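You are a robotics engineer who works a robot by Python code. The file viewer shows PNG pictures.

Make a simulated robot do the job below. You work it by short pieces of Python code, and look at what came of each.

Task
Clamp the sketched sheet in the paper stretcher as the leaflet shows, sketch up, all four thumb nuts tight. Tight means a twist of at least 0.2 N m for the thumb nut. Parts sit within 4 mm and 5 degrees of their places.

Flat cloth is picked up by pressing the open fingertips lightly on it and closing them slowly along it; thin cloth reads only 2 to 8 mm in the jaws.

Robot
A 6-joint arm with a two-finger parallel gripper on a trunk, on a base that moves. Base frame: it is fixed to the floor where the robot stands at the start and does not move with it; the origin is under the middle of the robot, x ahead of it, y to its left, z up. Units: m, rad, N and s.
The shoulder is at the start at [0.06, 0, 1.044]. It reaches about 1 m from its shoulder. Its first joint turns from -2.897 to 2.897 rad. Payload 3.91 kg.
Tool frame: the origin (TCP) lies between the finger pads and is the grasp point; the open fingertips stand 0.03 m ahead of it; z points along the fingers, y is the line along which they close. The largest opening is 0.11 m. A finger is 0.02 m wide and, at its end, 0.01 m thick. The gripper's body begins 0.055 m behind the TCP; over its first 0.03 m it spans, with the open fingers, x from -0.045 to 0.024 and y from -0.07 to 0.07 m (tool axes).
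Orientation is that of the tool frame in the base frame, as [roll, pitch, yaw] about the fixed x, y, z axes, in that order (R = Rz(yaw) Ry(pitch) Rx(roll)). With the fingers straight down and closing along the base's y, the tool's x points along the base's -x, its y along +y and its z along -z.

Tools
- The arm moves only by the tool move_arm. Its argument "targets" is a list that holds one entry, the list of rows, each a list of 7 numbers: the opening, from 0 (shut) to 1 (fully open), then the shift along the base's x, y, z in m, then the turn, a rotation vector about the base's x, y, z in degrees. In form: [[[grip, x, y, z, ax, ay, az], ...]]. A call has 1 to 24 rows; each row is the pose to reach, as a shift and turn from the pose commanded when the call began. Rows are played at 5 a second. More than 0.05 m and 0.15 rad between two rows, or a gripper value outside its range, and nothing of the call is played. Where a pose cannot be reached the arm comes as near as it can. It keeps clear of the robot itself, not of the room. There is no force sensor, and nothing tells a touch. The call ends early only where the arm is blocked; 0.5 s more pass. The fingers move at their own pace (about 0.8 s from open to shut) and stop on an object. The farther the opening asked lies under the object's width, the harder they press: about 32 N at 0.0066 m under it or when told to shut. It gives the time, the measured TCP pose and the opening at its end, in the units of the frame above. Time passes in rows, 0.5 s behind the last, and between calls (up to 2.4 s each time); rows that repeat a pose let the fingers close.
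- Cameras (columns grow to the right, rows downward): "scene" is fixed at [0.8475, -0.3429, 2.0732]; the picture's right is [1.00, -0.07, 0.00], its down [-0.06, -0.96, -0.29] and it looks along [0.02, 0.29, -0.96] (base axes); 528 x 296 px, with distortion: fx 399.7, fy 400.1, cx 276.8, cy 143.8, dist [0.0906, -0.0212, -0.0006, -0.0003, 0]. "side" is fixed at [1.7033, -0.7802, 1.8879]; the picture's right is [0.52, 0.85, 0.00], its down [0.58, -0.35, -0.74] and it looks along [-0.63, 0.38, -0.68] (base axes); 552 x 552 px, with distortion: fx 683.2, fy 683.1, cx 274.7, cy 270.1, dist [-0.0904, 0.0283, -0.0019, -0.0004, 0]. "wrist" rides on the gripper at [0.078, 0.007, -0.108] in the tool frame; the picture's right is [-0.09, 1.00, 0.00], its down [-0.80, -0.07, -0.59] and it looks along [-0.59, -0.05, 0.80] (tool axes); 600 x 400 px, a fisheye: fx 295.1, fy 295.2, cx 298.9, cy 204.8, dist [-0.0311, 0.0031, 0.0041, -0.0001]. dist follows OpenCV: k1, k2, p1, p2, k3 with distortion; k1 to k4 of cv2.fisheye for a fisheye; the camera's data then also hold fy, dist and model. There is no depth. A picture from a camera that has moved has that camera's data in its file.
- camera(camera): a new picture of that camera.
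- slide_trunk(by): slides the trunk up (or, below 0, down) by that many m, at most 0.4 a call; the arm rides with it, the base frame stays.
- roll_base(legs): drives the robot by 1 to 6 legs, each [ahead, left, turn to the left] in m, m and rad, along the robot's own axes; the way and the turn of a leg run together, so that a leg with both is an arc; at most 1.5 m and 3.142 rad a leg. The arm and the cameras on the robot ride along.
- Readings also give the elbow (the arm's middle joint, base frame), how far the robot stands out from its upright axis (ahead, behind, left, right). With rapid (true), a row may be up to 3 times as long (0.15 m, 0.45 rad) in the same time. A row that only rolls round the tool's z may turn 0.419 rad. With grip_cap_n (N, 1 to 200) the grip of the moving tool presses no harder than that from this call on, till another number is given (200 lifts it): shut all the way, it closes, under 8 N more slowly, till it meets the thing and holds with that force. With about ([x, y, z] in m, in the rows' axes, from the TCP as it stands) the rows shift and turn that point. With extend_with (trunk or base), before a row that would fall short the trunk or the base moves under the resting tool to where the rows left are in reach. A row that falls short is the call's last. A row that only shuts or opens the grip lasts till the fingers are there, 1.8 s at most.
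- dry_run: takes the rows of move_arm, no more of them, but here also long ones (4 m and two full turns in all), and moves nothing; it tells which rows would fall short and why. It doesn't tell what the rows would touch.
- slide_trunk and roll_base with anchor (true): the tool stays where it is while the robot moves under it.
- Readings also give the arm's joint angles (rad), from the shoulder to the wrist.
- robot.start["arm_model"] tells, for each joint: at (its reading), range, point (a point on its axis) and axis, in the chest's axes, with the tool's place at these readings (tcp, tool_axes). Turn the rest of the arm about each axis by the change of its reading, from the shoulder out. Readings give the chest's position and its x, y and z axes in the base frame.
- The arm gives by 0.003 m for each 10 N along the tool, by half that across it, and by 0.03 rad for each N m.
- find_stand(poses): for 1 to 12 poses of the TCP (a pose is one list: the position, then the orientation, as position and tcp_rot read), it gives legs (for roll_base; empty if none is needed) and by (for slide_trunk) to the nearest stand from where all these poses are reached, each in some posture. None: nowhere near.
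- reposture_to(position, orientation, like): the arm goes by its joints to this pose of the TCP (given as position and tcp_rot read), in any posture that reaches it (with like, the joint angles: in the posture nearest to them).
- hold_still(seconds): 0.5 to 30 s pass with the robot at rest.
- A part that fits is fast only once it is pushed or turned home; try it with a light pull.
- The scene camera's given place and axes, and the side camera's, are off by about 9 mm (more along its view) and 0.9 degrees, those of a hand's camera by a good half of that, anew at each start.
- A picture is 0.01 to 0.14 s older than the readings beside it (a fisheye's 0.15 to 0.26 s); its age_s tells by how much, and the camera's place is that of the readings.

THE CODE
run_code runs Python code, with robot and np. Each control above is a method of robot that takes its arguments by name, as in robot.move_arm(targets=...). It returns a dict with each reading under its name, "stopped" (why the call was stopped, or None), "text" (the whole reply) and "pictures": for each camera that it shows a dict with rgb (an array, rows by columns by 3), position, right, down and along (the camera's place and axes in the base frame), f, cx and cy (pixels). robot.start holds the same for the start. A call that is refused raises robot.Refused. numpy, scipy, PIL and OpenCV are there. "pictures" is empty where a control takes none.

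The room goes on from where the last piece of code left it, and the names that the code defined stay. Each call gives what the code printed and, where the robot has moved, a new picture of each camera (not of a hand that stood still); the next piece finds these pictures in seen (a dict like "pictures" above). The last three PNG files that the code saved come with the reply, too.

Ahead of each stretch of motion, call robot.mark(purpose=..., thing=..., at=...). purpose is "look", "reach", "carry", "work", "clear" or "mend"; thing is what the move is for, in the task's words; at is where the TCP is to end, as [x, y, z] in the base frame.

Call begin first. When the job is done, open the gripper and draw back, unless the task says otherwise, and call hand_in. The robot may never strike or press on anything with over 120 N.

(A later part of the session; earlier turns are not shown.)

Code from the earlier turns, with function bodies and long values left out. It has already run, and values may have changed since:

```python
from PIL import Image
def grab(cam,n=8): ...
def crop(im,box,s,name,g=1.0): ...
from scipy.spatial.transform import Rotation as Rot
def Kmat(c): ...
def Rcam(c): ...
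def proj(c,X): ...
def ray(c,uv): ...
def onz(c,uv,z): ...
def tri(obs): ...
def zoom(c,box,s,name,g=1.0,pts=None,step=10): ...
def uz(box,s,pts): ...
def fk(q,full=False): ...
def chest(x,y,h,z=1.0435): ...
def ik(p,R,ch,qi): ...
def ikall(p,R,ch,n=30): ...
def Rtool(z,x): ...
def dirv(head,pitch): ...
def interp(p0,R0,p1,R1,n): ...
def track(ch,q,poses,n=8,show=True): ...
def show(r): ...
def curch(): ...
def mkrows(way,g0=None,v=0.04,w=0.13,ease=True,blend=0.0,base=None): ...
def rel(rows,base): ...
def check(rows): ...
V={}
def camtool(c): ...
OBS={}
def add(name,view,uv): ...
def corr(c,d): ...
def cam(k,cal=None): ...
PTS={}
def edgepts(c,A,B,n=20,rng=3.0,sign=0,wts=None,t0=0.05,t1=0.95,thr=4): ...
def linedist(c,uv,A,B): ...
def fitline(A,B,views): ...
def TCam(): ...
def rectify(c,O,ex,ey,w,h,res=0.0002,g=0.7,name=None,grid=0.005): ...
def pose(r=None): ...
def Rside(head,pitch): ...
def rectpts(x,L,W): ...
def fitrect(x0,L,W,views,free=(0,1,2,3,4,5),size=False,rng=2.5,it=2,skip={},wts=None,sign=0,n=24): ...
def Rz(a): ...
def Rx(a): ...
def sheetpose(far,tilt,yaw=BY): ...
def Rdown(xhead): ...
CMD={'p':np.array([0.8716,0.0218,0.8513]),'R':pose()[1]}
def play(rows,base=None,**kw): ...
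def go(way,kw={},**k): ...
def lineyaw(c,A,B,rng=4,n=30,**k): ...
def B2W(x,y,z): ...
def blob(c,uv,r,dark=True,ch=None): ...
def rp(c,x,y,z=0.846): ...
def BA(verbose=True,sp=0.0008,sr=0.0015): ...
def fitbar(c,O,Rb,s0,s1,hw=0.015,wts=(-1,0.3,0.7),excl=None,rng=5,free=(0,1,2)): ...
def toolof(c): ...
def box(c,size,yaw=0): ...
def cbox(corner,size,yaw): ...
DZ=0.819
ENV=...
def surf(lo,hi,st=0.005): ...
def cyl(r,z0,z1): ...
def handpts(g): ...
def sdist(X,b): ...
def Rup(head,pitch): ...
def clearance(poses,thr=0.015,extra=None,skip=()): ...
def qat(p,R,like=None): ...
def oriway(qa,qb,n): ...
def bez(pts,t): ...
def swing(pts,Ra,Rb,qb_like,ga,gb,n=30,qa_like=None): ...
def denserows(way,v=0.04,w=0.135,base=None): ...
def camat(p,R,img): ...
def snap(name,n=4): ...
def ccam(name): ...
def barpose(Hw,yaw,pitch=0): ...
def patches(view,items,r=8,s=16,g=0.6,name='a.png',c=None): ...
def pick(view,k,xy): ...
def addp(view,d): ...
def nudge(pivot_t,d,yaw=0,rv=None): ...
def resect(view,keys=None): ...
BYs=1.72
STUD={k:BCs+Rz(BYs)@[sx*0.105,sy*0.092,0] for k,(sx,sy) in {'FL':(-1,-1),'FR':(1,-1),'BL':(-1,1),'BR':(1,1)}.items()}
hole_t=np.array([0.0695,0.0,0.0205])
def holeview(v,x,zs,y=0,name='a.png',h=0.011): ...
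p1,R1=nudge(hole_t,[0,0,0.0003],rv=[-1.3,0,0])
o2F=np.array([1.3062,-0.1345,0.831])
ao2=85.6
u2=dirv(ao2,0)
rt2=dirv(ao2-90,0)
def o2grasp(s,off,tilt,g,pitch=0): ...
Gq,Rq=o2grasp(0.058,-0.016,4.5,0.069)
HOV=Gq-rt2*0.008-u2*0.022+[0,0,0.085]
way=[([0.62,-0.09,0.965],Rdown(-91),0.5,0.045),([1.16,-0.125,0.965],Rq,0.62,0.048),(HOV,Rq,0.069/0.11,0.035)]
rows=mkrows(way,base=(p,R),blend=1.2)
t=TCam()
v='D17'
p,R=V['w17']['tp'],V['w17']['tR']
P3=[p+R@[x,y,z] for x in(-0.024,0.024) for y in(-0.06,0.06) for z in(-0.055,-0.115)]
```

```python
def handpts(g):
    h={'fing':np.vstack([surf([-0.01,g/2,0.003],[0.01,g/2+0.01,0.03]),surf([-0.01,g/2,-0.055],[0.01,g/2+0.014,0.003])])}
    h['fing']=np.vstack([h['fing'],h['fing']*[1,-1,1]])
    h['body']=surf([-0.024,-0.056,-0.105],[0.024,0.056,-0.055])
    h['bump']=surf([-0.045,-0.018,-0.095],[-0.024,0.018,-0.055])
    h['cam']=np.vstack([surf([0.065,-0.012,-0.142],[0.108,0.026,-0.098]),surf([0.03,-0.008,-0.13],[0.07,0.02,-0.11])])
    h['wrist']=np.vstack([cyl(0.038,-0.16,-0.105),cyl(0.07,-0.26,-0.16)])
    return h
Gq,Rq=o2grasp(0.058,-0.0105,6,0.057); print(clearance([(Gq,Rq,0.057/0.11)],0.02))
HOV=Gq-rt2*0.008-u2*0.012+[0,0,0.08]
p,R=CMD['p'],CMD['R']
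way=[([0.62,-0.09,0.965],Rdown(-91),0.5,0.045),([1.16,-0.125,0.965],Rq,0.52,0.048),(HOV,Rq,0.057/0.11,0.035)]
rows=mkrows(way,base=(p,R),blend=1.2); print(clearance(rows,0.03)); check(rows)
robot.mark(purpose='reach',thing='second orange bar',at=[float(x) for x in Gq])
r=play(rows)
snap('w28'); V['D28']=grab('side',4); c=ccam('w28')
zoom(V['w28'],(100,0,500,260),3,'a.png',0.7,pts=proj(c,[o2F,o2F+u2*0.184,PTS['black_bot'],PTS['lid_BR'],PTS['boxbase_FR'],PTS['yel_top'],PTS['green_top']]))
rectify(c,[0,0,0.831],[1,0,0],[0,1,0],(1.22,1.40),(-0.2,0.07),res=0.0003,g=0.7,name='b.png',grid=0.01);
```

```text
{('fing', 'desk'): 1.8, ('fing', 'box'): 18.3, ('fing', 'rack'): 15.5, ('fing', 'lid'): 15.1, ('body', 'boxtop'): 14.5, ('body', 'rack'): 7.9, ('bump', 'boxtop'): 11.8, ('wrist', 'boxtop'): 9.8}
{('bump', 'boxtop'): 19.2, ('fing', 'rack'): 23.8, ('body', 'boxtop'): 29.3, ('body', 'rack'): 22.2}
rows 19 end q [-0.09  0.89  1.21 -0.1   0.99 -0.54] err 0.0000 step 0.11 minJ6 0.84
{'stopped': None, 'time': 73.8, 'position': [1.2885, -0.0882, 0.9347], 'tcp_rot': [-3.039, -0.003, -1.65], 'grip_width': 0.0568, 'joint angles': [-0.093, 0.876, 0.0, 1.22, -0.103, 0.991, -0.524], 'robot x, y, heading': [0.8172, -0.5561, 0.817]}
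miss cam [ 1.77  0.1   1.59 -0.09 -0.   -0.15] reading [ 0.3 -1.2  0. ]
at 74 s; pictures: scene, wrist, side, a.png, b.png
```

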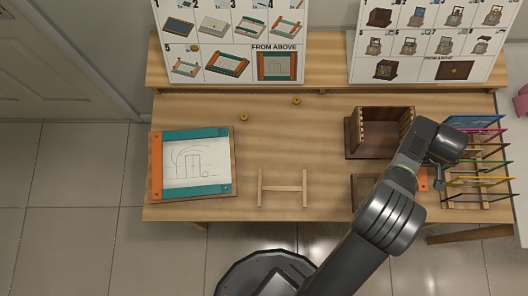

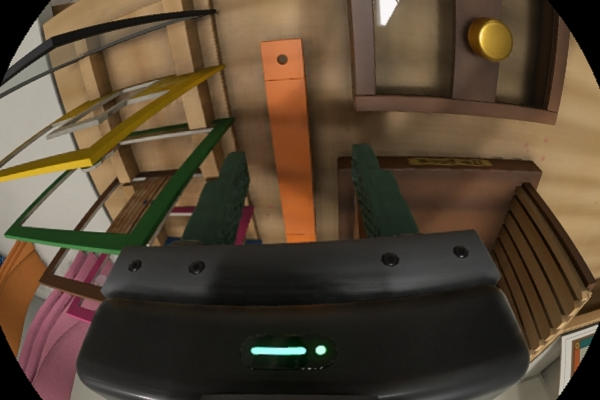

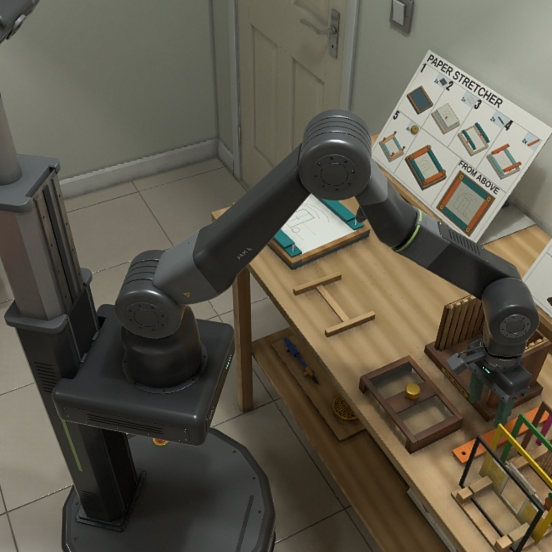

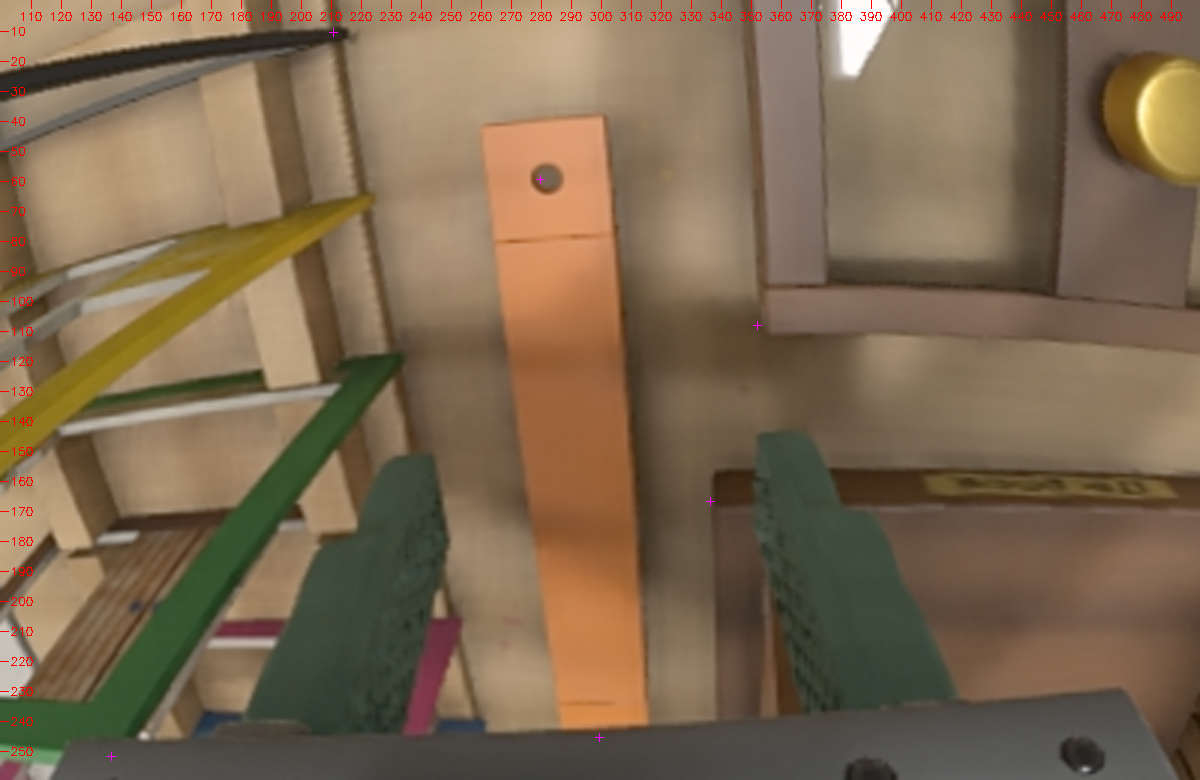

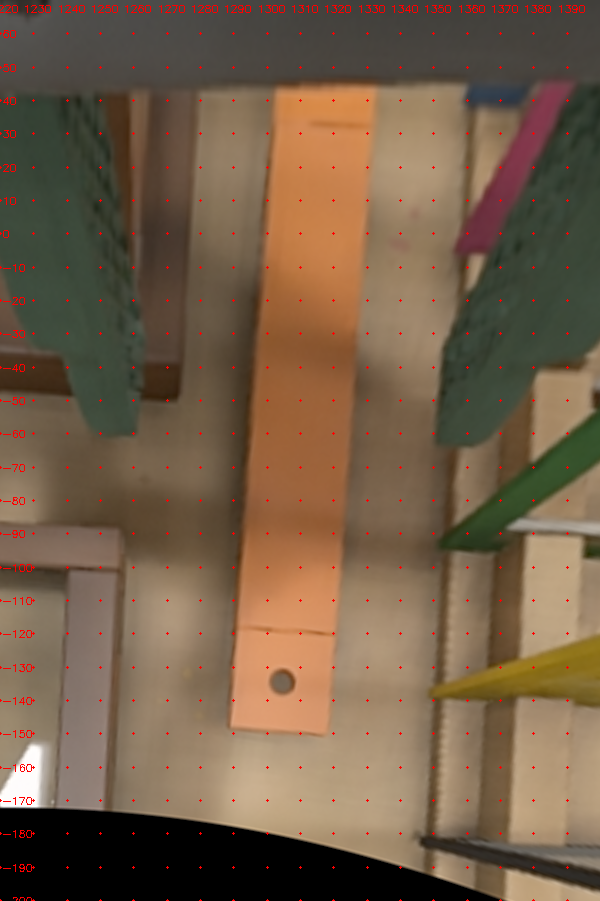

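```python
print('frame tops',onz(c,[[141,249],[93,165]],0.977))
o2F=np.array([1.3045,-0.1345,0.831])
Gq,Rq=o2grasp(0.059,-0.0105,6,0.057); g=0.057/0.11
rows=mkrows([(Gq+[0,0,0.03]-rt2*0.002,Rq,g,0.02),(Gq,Rq,g,0.012)],base=(CMD['p'],CMD['R']))
rows+=[(Gq,Rq,g),(Gq,Rq,0.42),(Gq-[0,0,0.001],Rq,0.33),(Gq-[0,0,0.0013],Rq,0.28),(Gq-[0,0,0.0013],Rq,0.0),(Gq-[0,0,0.0013],Rq,0.0)]
print(clearance(rows[:-2])); check(rows); r=play(rows)
snap('w29'); V['D29']=grab('side',4); c=ccam('w29')
zoom(V['w29'],(100,0,500,260),3,'a.png',0.7)
rectify(c,[0,0,0.831],[1,0,0],[0,1,0],(1.22,1.40),(-0.2,0.07),res=0.0003,g=0.7,name='b.png',grid=0.01);
```

```text
frame tops [[ 1.34907198 -0.09457918  0.977     ]
 [ 1.35015958 -0.13558129  0.977     ]]
{('bump', 'boxtop'): 8.6, ('body', 'rack'): 9.6, ('fing', 'lid'): 14.2, ('body', 'boxtop'): 13.6, ('wrist', 'boxtop'): 8.5, ('fing', 'desk'): 1.8}
rows 13 end q [-0.09  1.03  1.2  -0.11  0.86 -0.51] err 0.0000 step 0.03 minJ6 0.86
{'stopped': None, 'time': 77.5, 'position': [1.2957, -0.0742, 0.8538], 'tcp_rot': [-3.038, -0.003, -1.65], 'grip_width': 0.0294, 'joint angles': [-0.098, 1.023, 0.0, 1.197, -0.117, 0.867, -0.499], 'robot x, y, heading': [0.8172, -0.5561, 0.817]}
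miss cam [ 0.01  1.87  1.37 -0.03 -0.01 -0.15] reading [0.3 0.4 0.4]
at 78 s; pictures: scene, wrist, side, a.png, b.png
```

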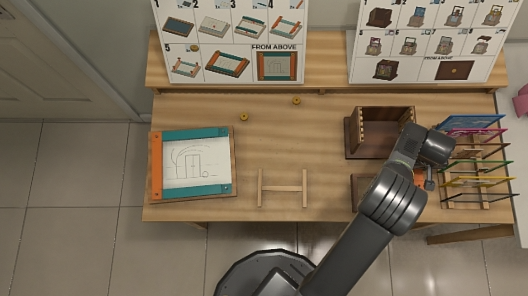

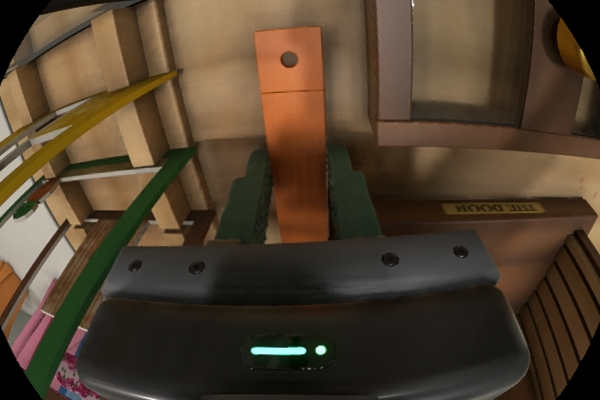

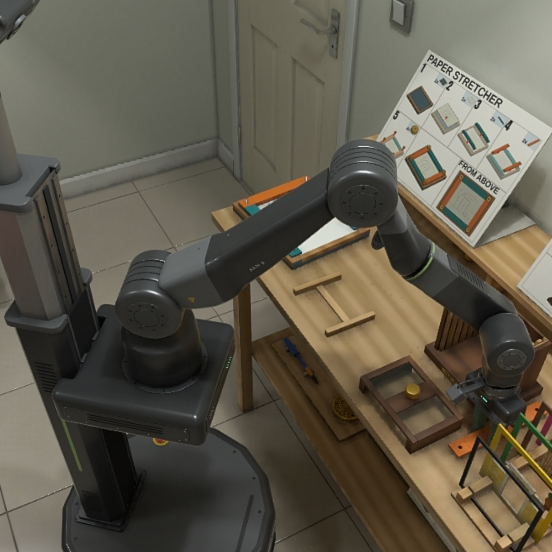

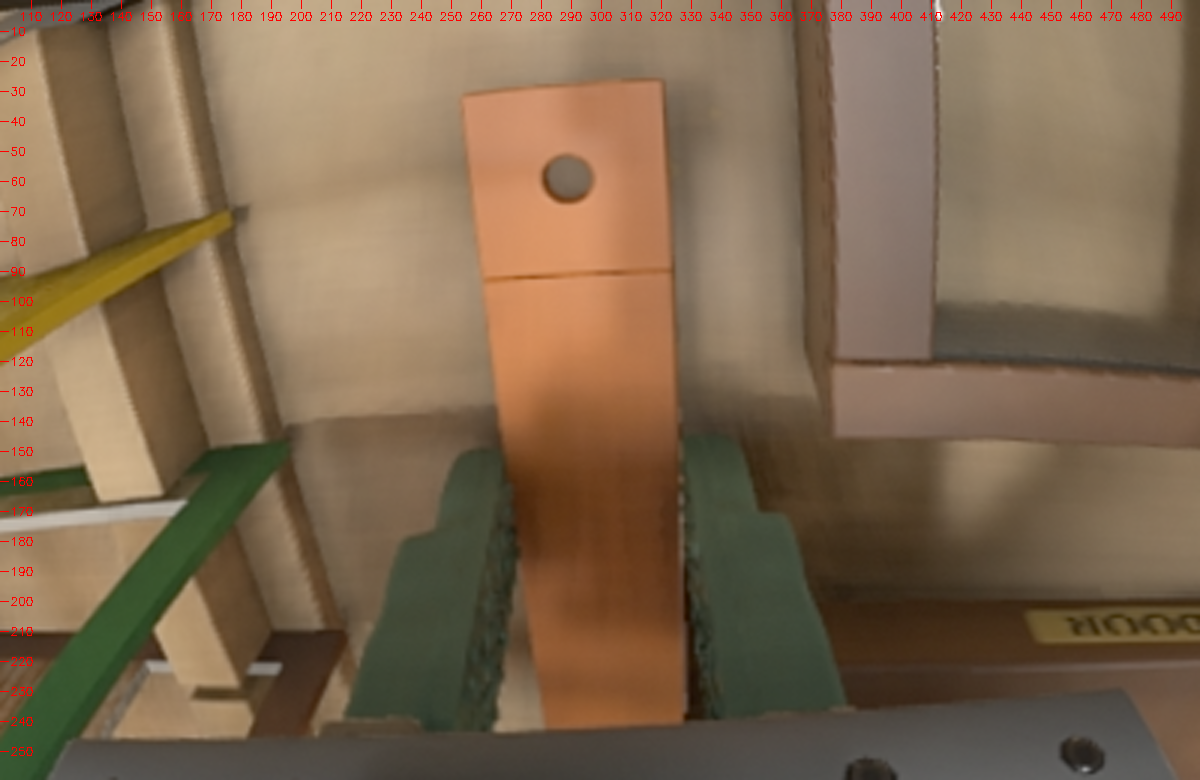

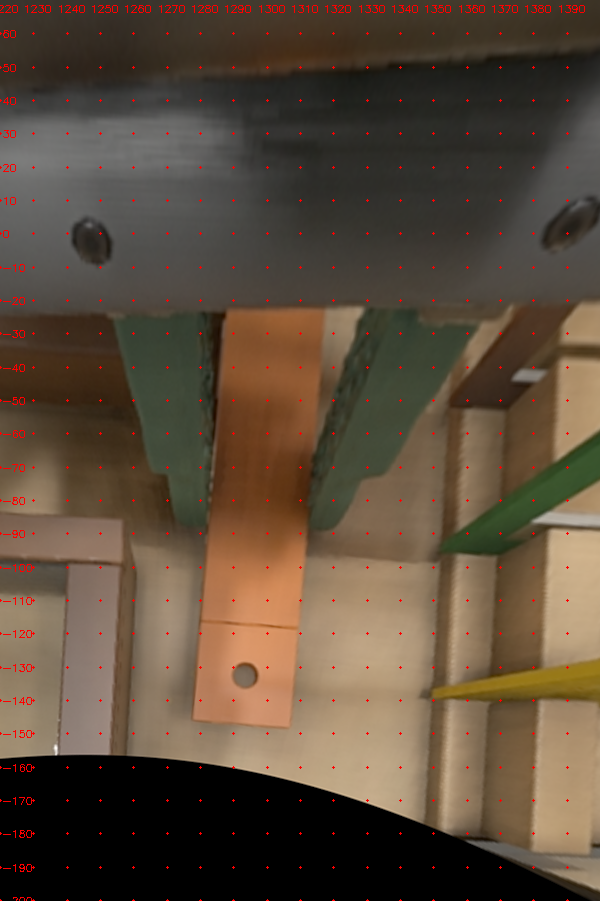

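```python
H=onz(c,blob(V['w29'],(289,59),11,ch=(1,0,-1)),0.831)[0]; print(H)
f=fitbar(c,H,Rz(ao2),-0.012,0.10,wts=(1,-0.6,-0.4),excl=(0.04,0.08)); yb=ao2+np.degrees(f[1]); print(f[0]*1e3,yb)
p,R=CMD['p'],CMD['R']; Rm_=V['w29']['tR']
hole_t=Rm_.T@(H-p); Rtb=Rm_.T@Rz(yb); print(hole_t)
obar=(np.vstack([surf([-0.015,-0.015,-0.006],[0.199,0.015,0]),surf([0.0155,-0.015,-0.012],[0.1685,0.015,0])])@Rtb.T)+hole_t
Pp,Rp=barpose(STUD['FR']+[0.0004,0,0.0105],BYs+90)
way=[(p+[0,0,0.04]-u2*0.004,R,0,0.018),(p+[0,0,0.15]-u2*0.035,R,0,0.032),(p+[-0.06,0,0.178]-u2*0.045,R,0,0.04),([1.02,-0.09,1.015],Rp,0,0.047),(Pp+[0.04,0,0.04],Rp,0,0.045),(Pp+[0,0,0.012],Rp,0,0.025),(Pp,Rp,0,0.012)]
rows=mkrows(way,base=(p,R),blend=0.7); print(clearance([(a,b_,0.27) for a,b_,_ in rows],0.02,extra=obar)); check(rows)
```

```text
[ 1.29337523 -0.1326664   0.831     ]
  edge off -14.88 yaw -0.38 n 32 sd 0.02
  edge off 14.68 yaw -0.30 n 32 sd 0.03
-0.10015231548900996 85.26073520376366
[ 0.05800908 -0.00020259  0.02252064]
{('fing', 'desk'): 10.7, ('fing', 'box'): 18.4, ('fing', 'lid'): 16.2, ('body', 'boxtop'): 14.5, ('body', 'rack'): 9.6, ('bump', 'boxtop'): 10.1, ('wrist', 'boxtop'): 9.6, ('part', 'desk'): 8.8, ('part', 'box'): 9.9, ('part', 'boxtop'): 8.6, ('fing', 'bars'): 11.4, ('part', 'studFR'): 3.5, ('part', 'studBR'): 3.5, ('part', 'bars'): 9.5}
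rows 23 end q [-1.27  0.76  1.59 -0.13  0.84  0.57] err 0.0000 step 0.10 minJ6 0.84
at 78 s; pictures: none, as the robot has not moved
```

```python
robot.mark(purpose='carry',thing='second orange bar',at=[float(Pp[0]),float(Pp[1]),0.879])
r=play(rows)
snap('w30'); V['D30']=grab('side',4); V['S30']=grab('scene',4)
c=ccam('w30')
Image.fromarray(np.hstack([rectify(c,STUD['FR']*[1,1,0]+[0,0,z],[1,0,0],[0,1,0],(-0.011,0.011),(-0.011,0.011),res=0.00004,g=0.5,grid=0.002) for z in(0.868,0.8785)])).save('a.png')
patches('w30',[(k,PTS[k]) for k in('doorTL','doorTR','doorBL','doorBR','tree','treeB','stud_FL_top','stud_BL_top')],name='b.png')
zoom(V['D30'],(270,190,390,275),9,'c.png',pts=proj(cam('D30'),[STUD[k]+[0,0,z] for z in(0,0.0105) for k in('FR','BR')]))
```

```text
{'stopped': None, 'time': 83.0, 'position': [0.6948, -0.0565, 0.8997], 'tcp_rot': [-3.037, 0.004, -1.538], 'grip_width': 0.0294, 'joint angles': [-1.265, 0.761, 0.0, 1.6, -0.127, 0.829, 0.569], 'robot x, y, heading': [0.8172, -0.5561, 0.817]}
miss cam [ 1.94 -0.94  1.2   0.18  0.04  0.01] reading [ 1.9 -1.3 -1.2]
at 83 s; pictures: scene, wrist, side, a.png, b.png, c.png
```

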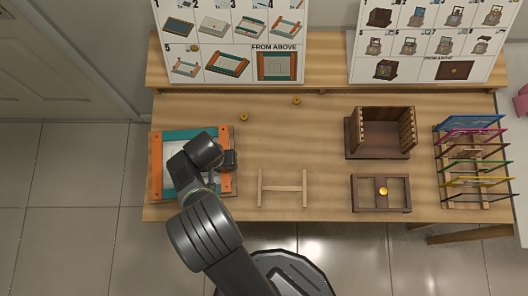

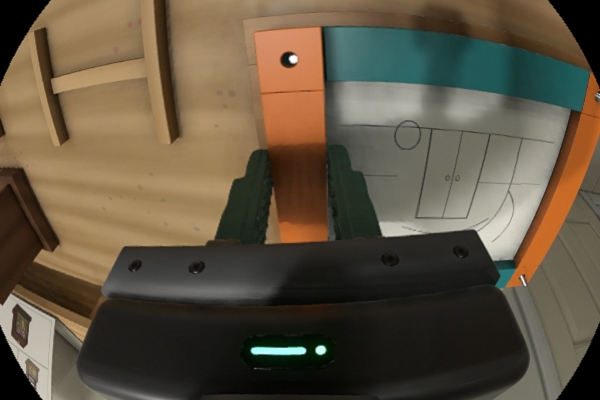

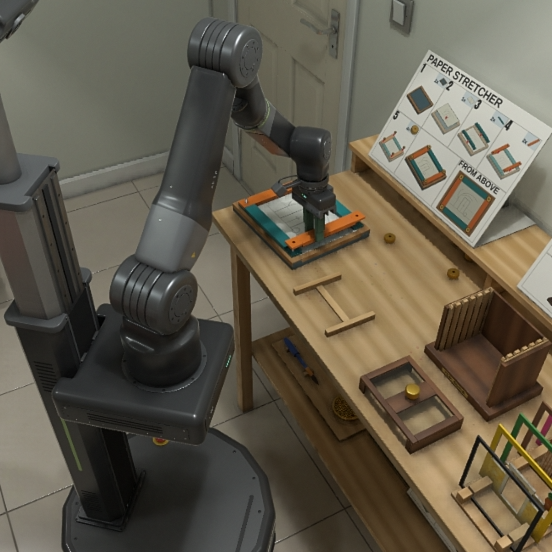

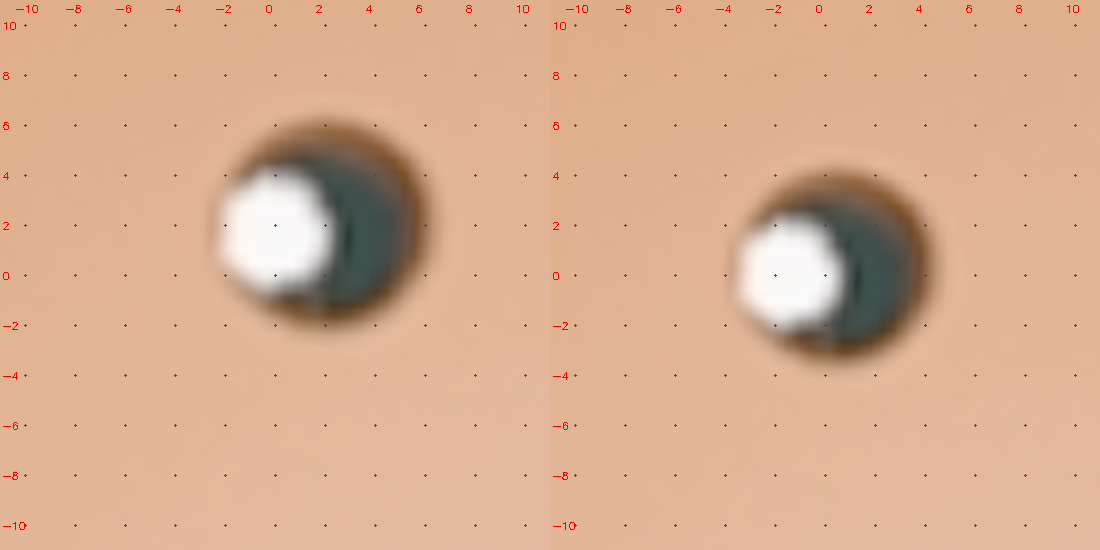

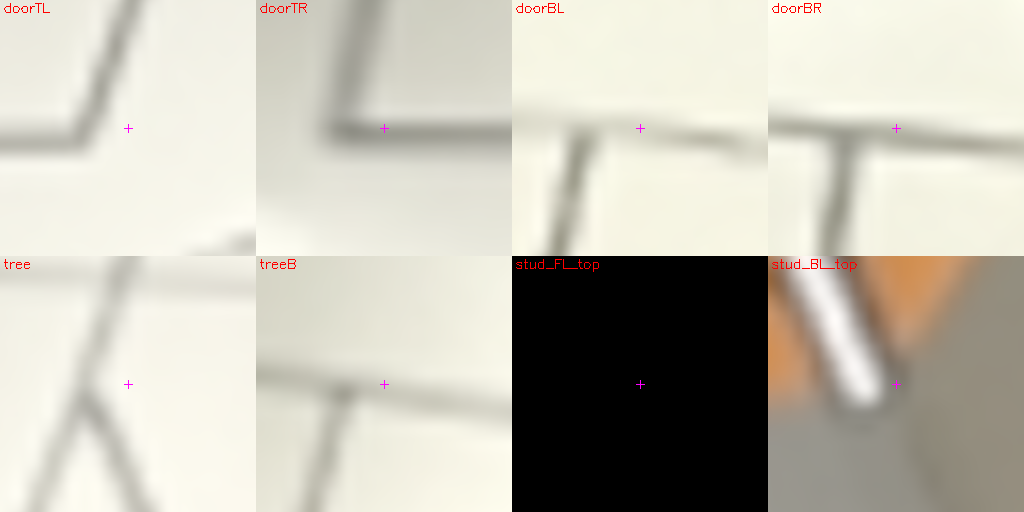

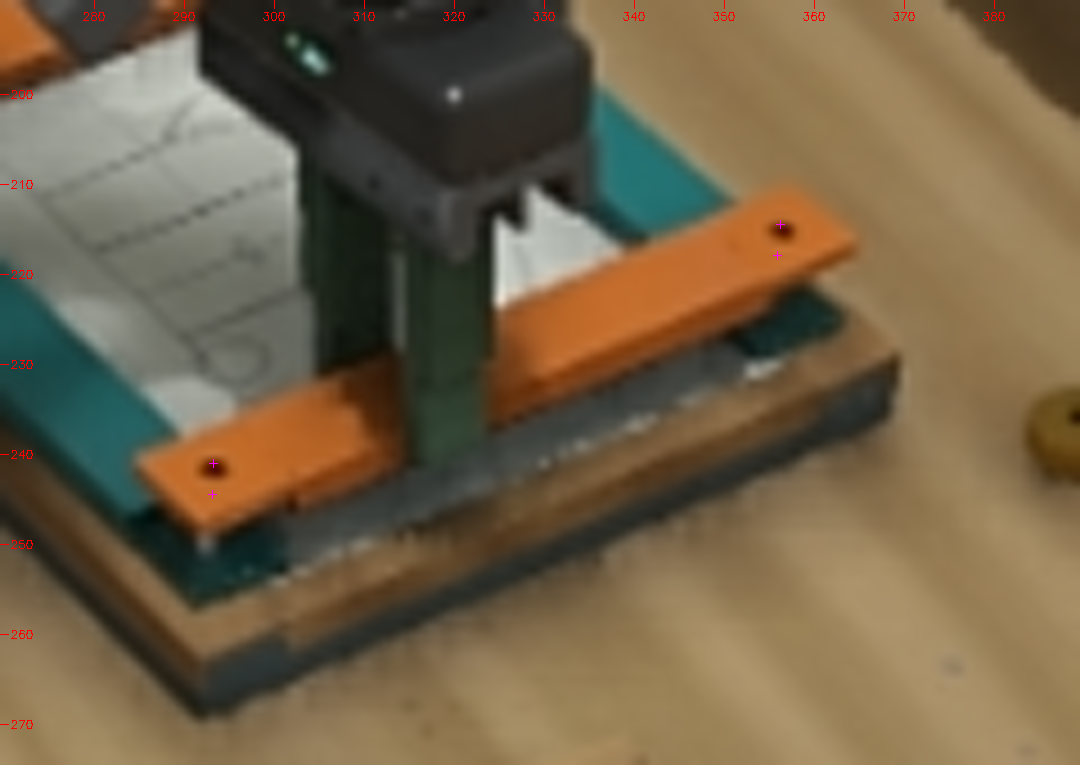

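```python
addp('w30',{'doorTL':(82,143),'doorTR':(339,132),'doorBL':(584,131),'doorBR':(849,135),'tree':(84,392),'treeB':(346,388),'stud_BL_top':(870,400)})
add('stud_FR_top','w30',proj(c,STUD['FR']+[0,0.0018,0])[0]); hu=proj(c,STUD['FR']*[1,1,0]+[0.0005,0.0003,0.8785])[0]
PTS['stud_FR_top']=STUD['FR'].copy()
c2=resect('w30'); p,R=toolof(c2); zn=(p+R@hole_t)[2]; Hn=onz(c2,hu,zn)[0]
f=fitbar(c2,Hn,R@Rtb,-0.012,0.10,wts=(1,-0.6,-0.4),excl=(0.04,0.08)); yb=np.degrees(np.arctan2(*(R@Rtb)[1::-1,0])+f[1]); print('yaw',yb,'hole',np.round((Hn-STUD['FR'])*1e3,1))
print('stud by ray',np.round((onz(c2,OBS['stud_FR_top']['w30'],0.868)[0]-STUD['FR'])*1e3,1))
print('teal inner edge',lineyaw(c2,STUD['FR']+Rz(BYs)@[-0.185,0.015,-0.011],STUD['FR']+Rz(BYs)@[-0.03,0.015,-0.011],wts=(1,0,0)))
print('teal outer edge',lineyaw(c2,STUD['FR']+Rz(BYs)@[-0.185,-0.015,-0.011],STUD['FR']+Rz(BYs)@[-0.03,-0.015,-0.011],wts=(1,0,-0.5)))
print('left orange inner',lineyaw(c2,STUD['FL']+Rz(BYs)@[0.015,0.02,-0.011],STUD['FL']+Rz(BYs)@[0.015,0.16,-0.011],wts=(1,0,0),rng=2))
o=rectify(c2,STUD['FR']*[1,1,0]+[0,0,0.857],Rz(BYs)@[1,0,0],Rz(BYs)@[0,1,0],(-0.035,0.035),(-0.03,0.03),res=0.0001,g=0.5,grid=0.005,name='a.png')
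c3=cam('w27')
o=rectify(c3,STUD['FR']*[1,1,0]+[0,0,0.857],Rz(BYs)@[1,0,0],Rz(BYs)@[0,1,0],(-0.035,0.035),(-0.03,0.03),res=0.0001,g=0.5,grid=0.005,name='b.png')
```

```text
resect [ 2.1 -0.3 -1.  -0.6  0.3 -0.3] rms 0.34
  edge off -14.81 yaw 0.01 n 28 sd 0.04
  edge off 15.00 yaw -0.13 n 32 sd 0.09
yaw 91.640170106801 hole [ 0.3 -1.4 11.9]
stud by ray [0.  0.3 0. ]
teal inner edge {'yaw': 1.79, 'offA': np.float64(-0.31), 'offB': np.float64(-0.12), 'n': 30, 'sd': 0.06}
teal outer edge {'yaw': 1.63, 'offA': np.float64(-0.18), 'offB': np.float64(-0.42), 'n': 30, 'sd': 0.09}
left orange inner {'yaw': 91.87, 'offA': np.float64(0.11), 'offB': np.float64(0.47), 'n': 30, 'sd': 0.04}
at 83 s; pictures: a.png, b.png
```

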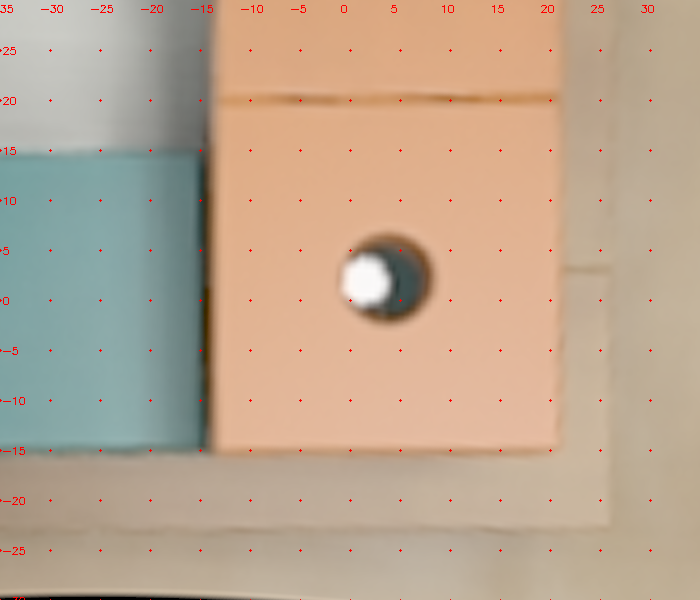

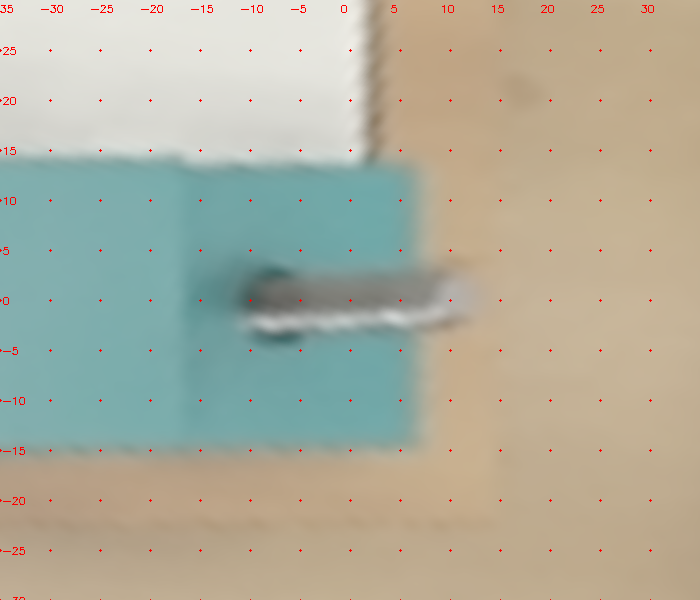

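```python
p1,R1=nudge(hole_t,[0.0005,0.0013,-0.003],0.0)
r=go([(p1,R1,0,0.002),(p1+[0,0,-0.012],R1,0,0.005)])
snap('w31'); c=ccam('w31')
zH=(CMD['p']+CMD['R']@hole_t)[2]; print(zH)
Image.fromarray(np.hstack([rectify(c,STUD['FR']*[1,1,0]+[0,0,z],Rz(BYs)@[1,0,0],Rz(BYs)@[0,1,0],(-0.021,0.008),(-0.008,0.021),res=0.00005,g=0.5,grid=0.002) for z in(0.857,zH+0.001)])).save('a.png')
V['D31']=grab('side',4)
zoom(V['D31'],(270,190,390,275),9,'c.png',pts=proj(cam('D30'),[STUD[k]+[0,0,z] for z in(0,) for k in('FR','BR')]))
```

```text
rows 6 end q [-1.26  0.79  1.6  -0.13  0.8   0.57] err 0.0000 step 0.01 minJ6 0.80
{'stopped': None, 'time': 84.5, 'position': [0.6935, -0.0539, 0.894], 'tcp_rot': [-3.037, 0.008, -1.538], 'grip_width': 0.0294, 'joint angles': [-1.264, 0.778, 0.0, 1.595, -0.133, 0.813, 0.572], 'robot x, y, heading': [0.8172, -0.5561, 0.817]}
miss cam [0.38 0.26 9.69 0.54 0.05 0.11] reading [0.1 0.  8.1]
0.8634999999999999
at 85 s; pictures: scene, wrist, side, a.png, c.png
```

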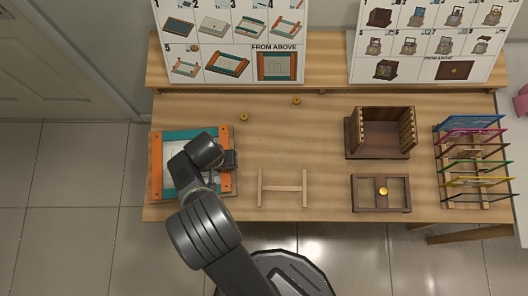

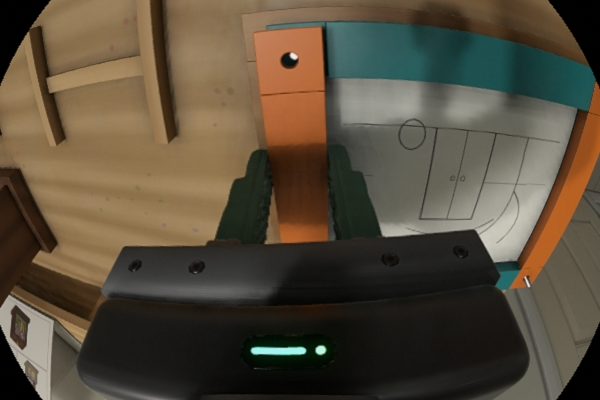

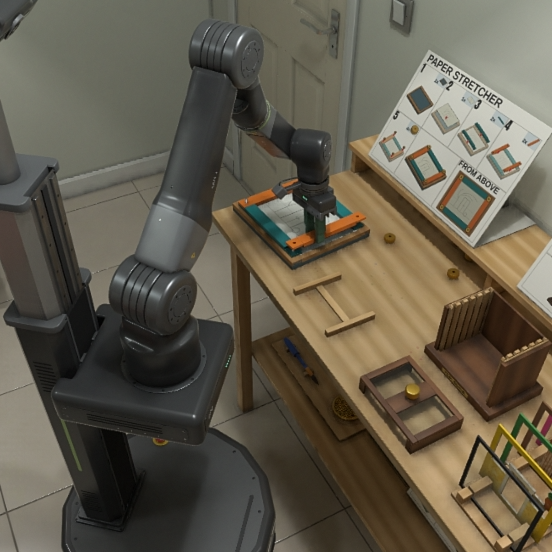

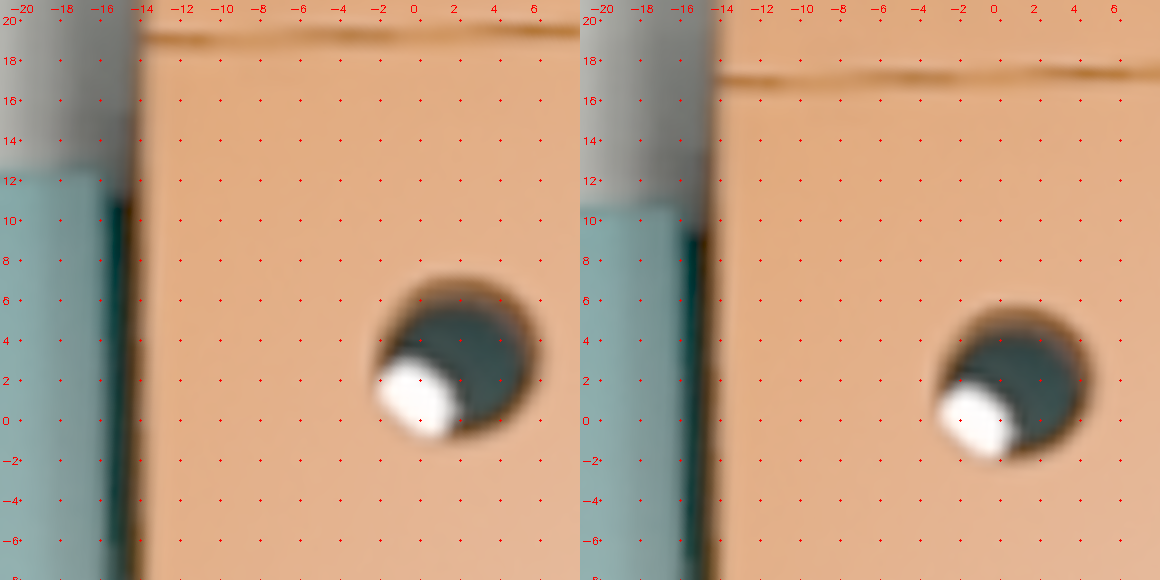

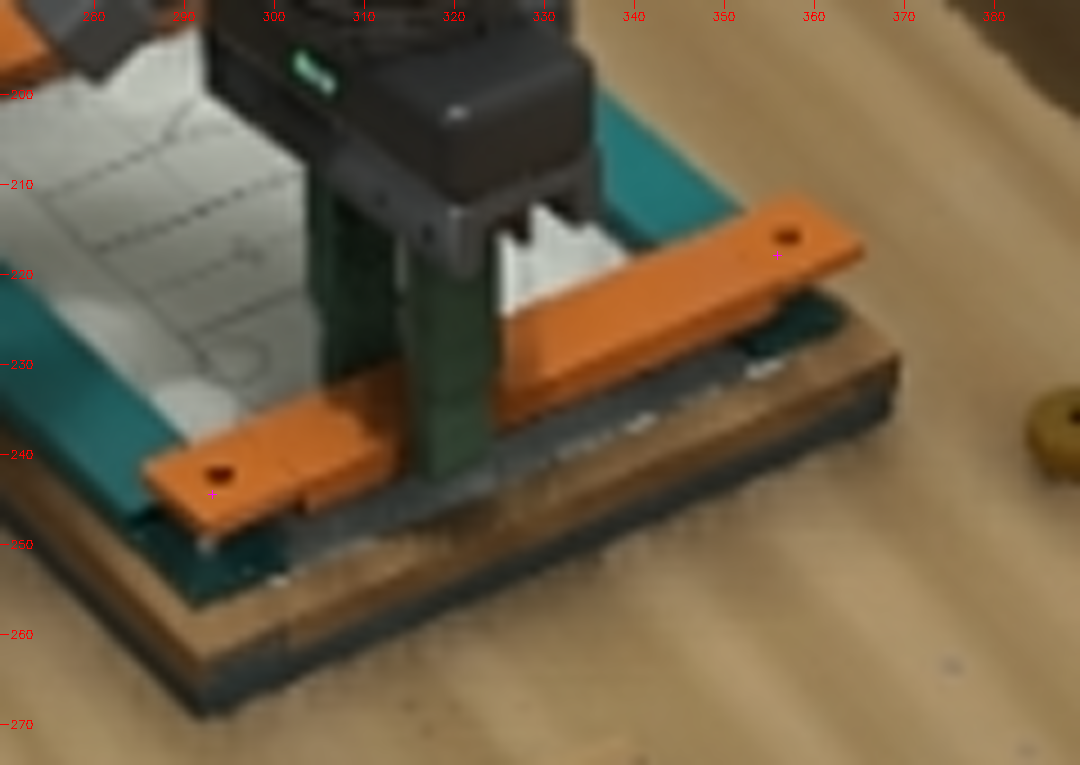

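```python
robot.mark(purpose='mend',thing='second orange bar',at=[float(x) for x in CMD['p']+[0,0,0.01]])
p0=CMD['p'].copy(); p1,R1=nudge(hole_t,[-0.0006,-0.0012,0.0098],-0.0)
r=play([(p0+[0,0,0.006],CMD['R'],0),(p1,R1,0),(p1,R1,0)])
def holecheck(v,key,dz):
    snap(v); c=ccam(v); zH=(CMD['p']+V[v]['tR']@hole_t)[2]
    Image.fromarray(np.hstack([rectify(c,STUD[key]*[1,1,0]+[0,0,z],Rz(BYs)@[1,0,0],Rz(BYs)@[0,1,0],(-0.008,0.008),(-0.008,0.008),res=0.00003,g=0.5,grid=0.001) for z in(zH-dz,zH)])).save('a.png')
holecheck('w32','FR',0.0075)
V['D32']=grab('side',4)
zoom(V['D32'],(270,190,390,275),9,'c.png',pts=proj(cam('D30'),[STUD[k]+[0,0,z] for z in(0,0.0075) for k in('FR','BR')]))
c=ccam('w32')
print('teal inner edge',lineyaw(c,STUD['FR']+Rz(BYs)@[-0.185,0.015,-0.011],STUD['FR']+Rz(BYs)@[-0.03,0.015,-0.011],wts=(1,0,0)))
print('left orange inner',lineyaw(c,STUD['FL']+Rz(BYs)@[0.015,0.02,-0.011],STUD['FL']+Rz(BYs)@[0.015,0.16,-0.011],wts=(1,0,0),rng=3))
R=V['w32']['tR']; f=fitbar(c,CMD['p']+R@hole_t,R@Rtb,-0.012,0.10,wts=(1,-0.6,-0.4),excl=(0.04,0.08)); print(f[0]*1e3,np.degrees(np.arctan2(*(R@Rtb)[1::-1,0])+f[1]))
```

```text
{'stopped': None, 'time': 85.3, 'position': [0.6929, -0.054, 0.8947], 'tcp_rot': [-3.036, 0.004, -1.535], 'grip_width': 0.0288, 'joint angles': [-1.265, 0.771, 0.0, 1.597, -0.129, 0.82, 0.571], 'robot x, y, heading': [0.8172, -0.556, 0.817]}
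miss cam [ 0.45  0.35  0.25  0.2  -0.02  0.16] reading [ 0.1  1.1 -1. ]
teal inner edge {'yaw': 2.0, 'offA': np.float64(-1.84), 'offB': np.float64(-1.09), 'n': 30, 'sd': 0.03}
left orange inner {'yaw': 92.06, 'offA': np.float64(0.07), 'offB': np.float64(0.89), 'n': 30, 'sd': 0.06}
  edge off -15.47 yaw 0.10 n 27 sd 0.02
  edge off 15.29 yaw -0.17 n 32 sd 0.07
-0.09375612096575778 91.84052505386059
at 85 s; pictures: scene, wrist, side, a.png, c.png
```

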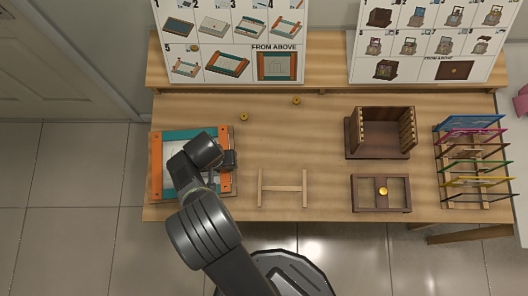

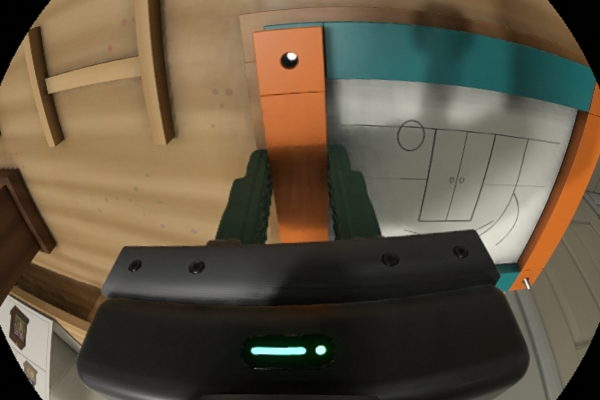

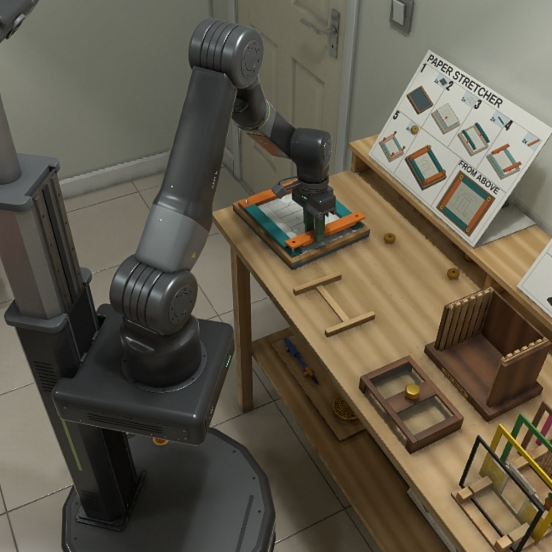

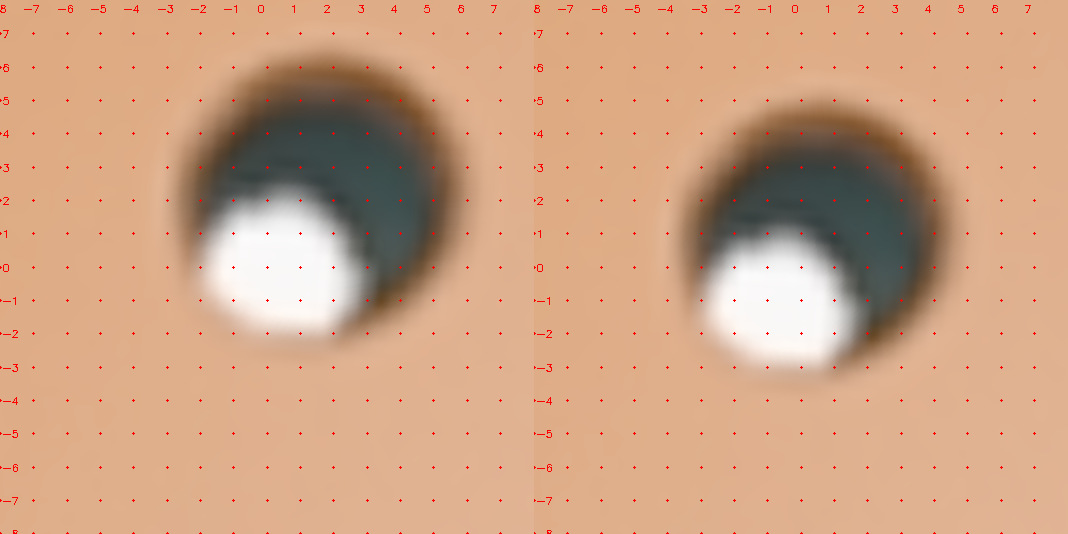

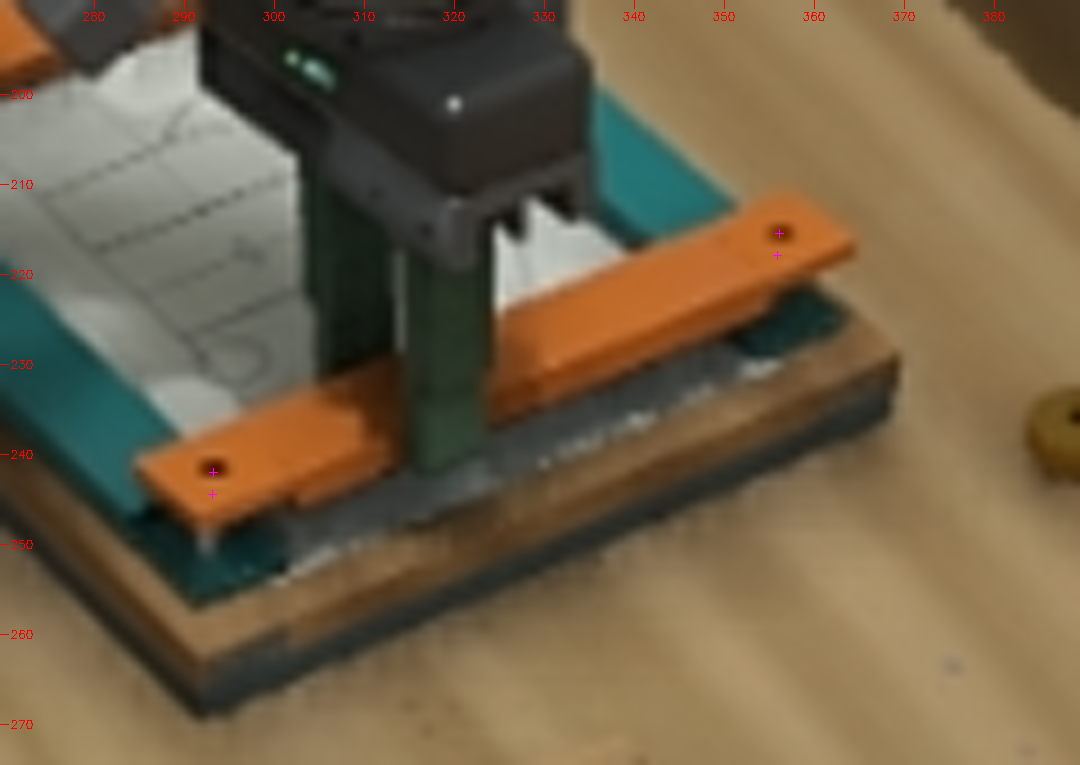

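```python
tc=camat(np.zeros(3),np.eye(3),V['w32'])
for z in (0.018,0.019,0.02):
    f=fitbar(tc,np.array([0,0,z]),np.diag([-1,1,-1.]),-0.068,0.045,wts=(1,-0.6,-0.4),excl=(-0.018,0.016)); print(z,f[0]*1e3,np.degrees(f[1]))
zt=0.0187
hu=proj(c,STUD['FR']*[1,1,0]+Rz(BYs)@[0.0005,0.0009,0]+[0,0,(CMD['p']+V['w32']['tR']@hole_t)[2]])[0]
d=ray(tc,hu)[0]; hole_t2=tc['position']+d*(zt-tc['position'][2])/d[2]; print(hole_t,hole_t2)
hole_t=hole_t2
Hn=CMD['p']+CMD['R']@hole_t; print(Hn)
R1=Rdown(np.degrees(np.arctan2(CMD['R'][1,0],CMD['R'][0,0]))+0.1); p1=Hn+[0.0005,-0.0009,-0.001]-R1@hole_t
r=go([(p1,R1,0)],w=0.04)
holecheck('w33','FR',0.0075)
V['D33']=grab('side',4)
zoom(V['D33'],(270,190,390,275),9,'c.png',pts=proj(cam('D30'),[STUD[k]+[0,0,z] for z in(0,0.0075) for k in('FR','BR')]))
def yawcheck(v):
    c=ccam(v)
    print('teal inner edge',lineyaw(c,STUD['FR']+Rz(BYs)@[-0.185,0.015,-0.011],STUD['FR']+Rz(BYs)@[-0.03,0.015,-0.011],wts=(1,0,0),rng=5))
    print('left orange inner',lineyaw(c,STUD['FL']+Rz(BYs)@[0.015,0.02,-0.011],STUD['FL']+Rz(BYs)@[0.015,0.16,-0.011],wts=(1,0,0),rng=3))
    R=V[v]['tR']; Rb=R@np.diag([-1,1,-1.]); f=fitbar(c,CMD['p']+R@hole_t,Rb,-0.012,0.10,wts=(1,-0.6,-0.4),excl=(0.04,0.08)); print(f[0]*1e3,np.degrees(np.arctan2(*Rb[1::-1,0])+f[1]))
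yawcheck('w33')
```

```text
edge off -14.69 yaw -0.08 n 31 sd 0.03
  edge off 14.47 yaw -0.32 n 35 sd 0.08
0.018 -0.10630670822337276 -0.1971432903440046
  edge off -14.85 yaw -0.09 n 30 sd 0.03
  edge off 14.53 yaw -0.33 n 35 sd 0.09
0.019 -0.16047799258272177 -0.20931074154918758
  edge off -15.02 yaw -0.10 n 31 sd 0.03
  edge off 14.60 yaw -0.32 n 35 sd 0.08
0.02 -0.21035400751164174 -0.2095568499012173
[ 0.05800908 -0.00020259  0.02252064] [ 5.78798979e-02 -4.91903563e-05  1.87000000e-02]
[ 0.69675758 -0.1128946   0.87708354]
rows 4 end q [-1.22  0.75  1.6   0.    0.78  0.44] err 0.0000 step 0.05 minJ6 0.78
{'stopped': None, 'time': 86.3, 'position': [0.6956, -0.0572, 0.8963], 'tcp_rot': [-3.141, 0.003, -1.537], 'grip_width': 0.0288, 'joint angles': [-1.223, 0.754, 0.0, 1.604, -0.002, 0.778, 0.44], 'robot x, y, heading': [0.8172, -0.5561, 0.817]}
miss cam [ 0.39 -0.55 -0.13  0.1  -0.1   0.  ] reading [ 0.4 -1.2  1.5]
teal inner edge {'yaw': 1.71, 'offA': np.float64(-0.22), 'offB': np.float64(-0.25), 'n': 30, 'sd': 0.05}
left orange inner {'yaw': 91.92, 'offA': np.float64(2.2), 'offB': np.float64(2.68), 'n': 30, 'sd': 0.07}
  edge off -14.67 yaw -0.08 n 29 sd 0.03
  edge off 14.87 yaw -0.31 n 32 sd 0.05
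0.09793366321780156 91.81441097085346
at 86 s; pictures: scene, wrist, side, a.png, c.png
```

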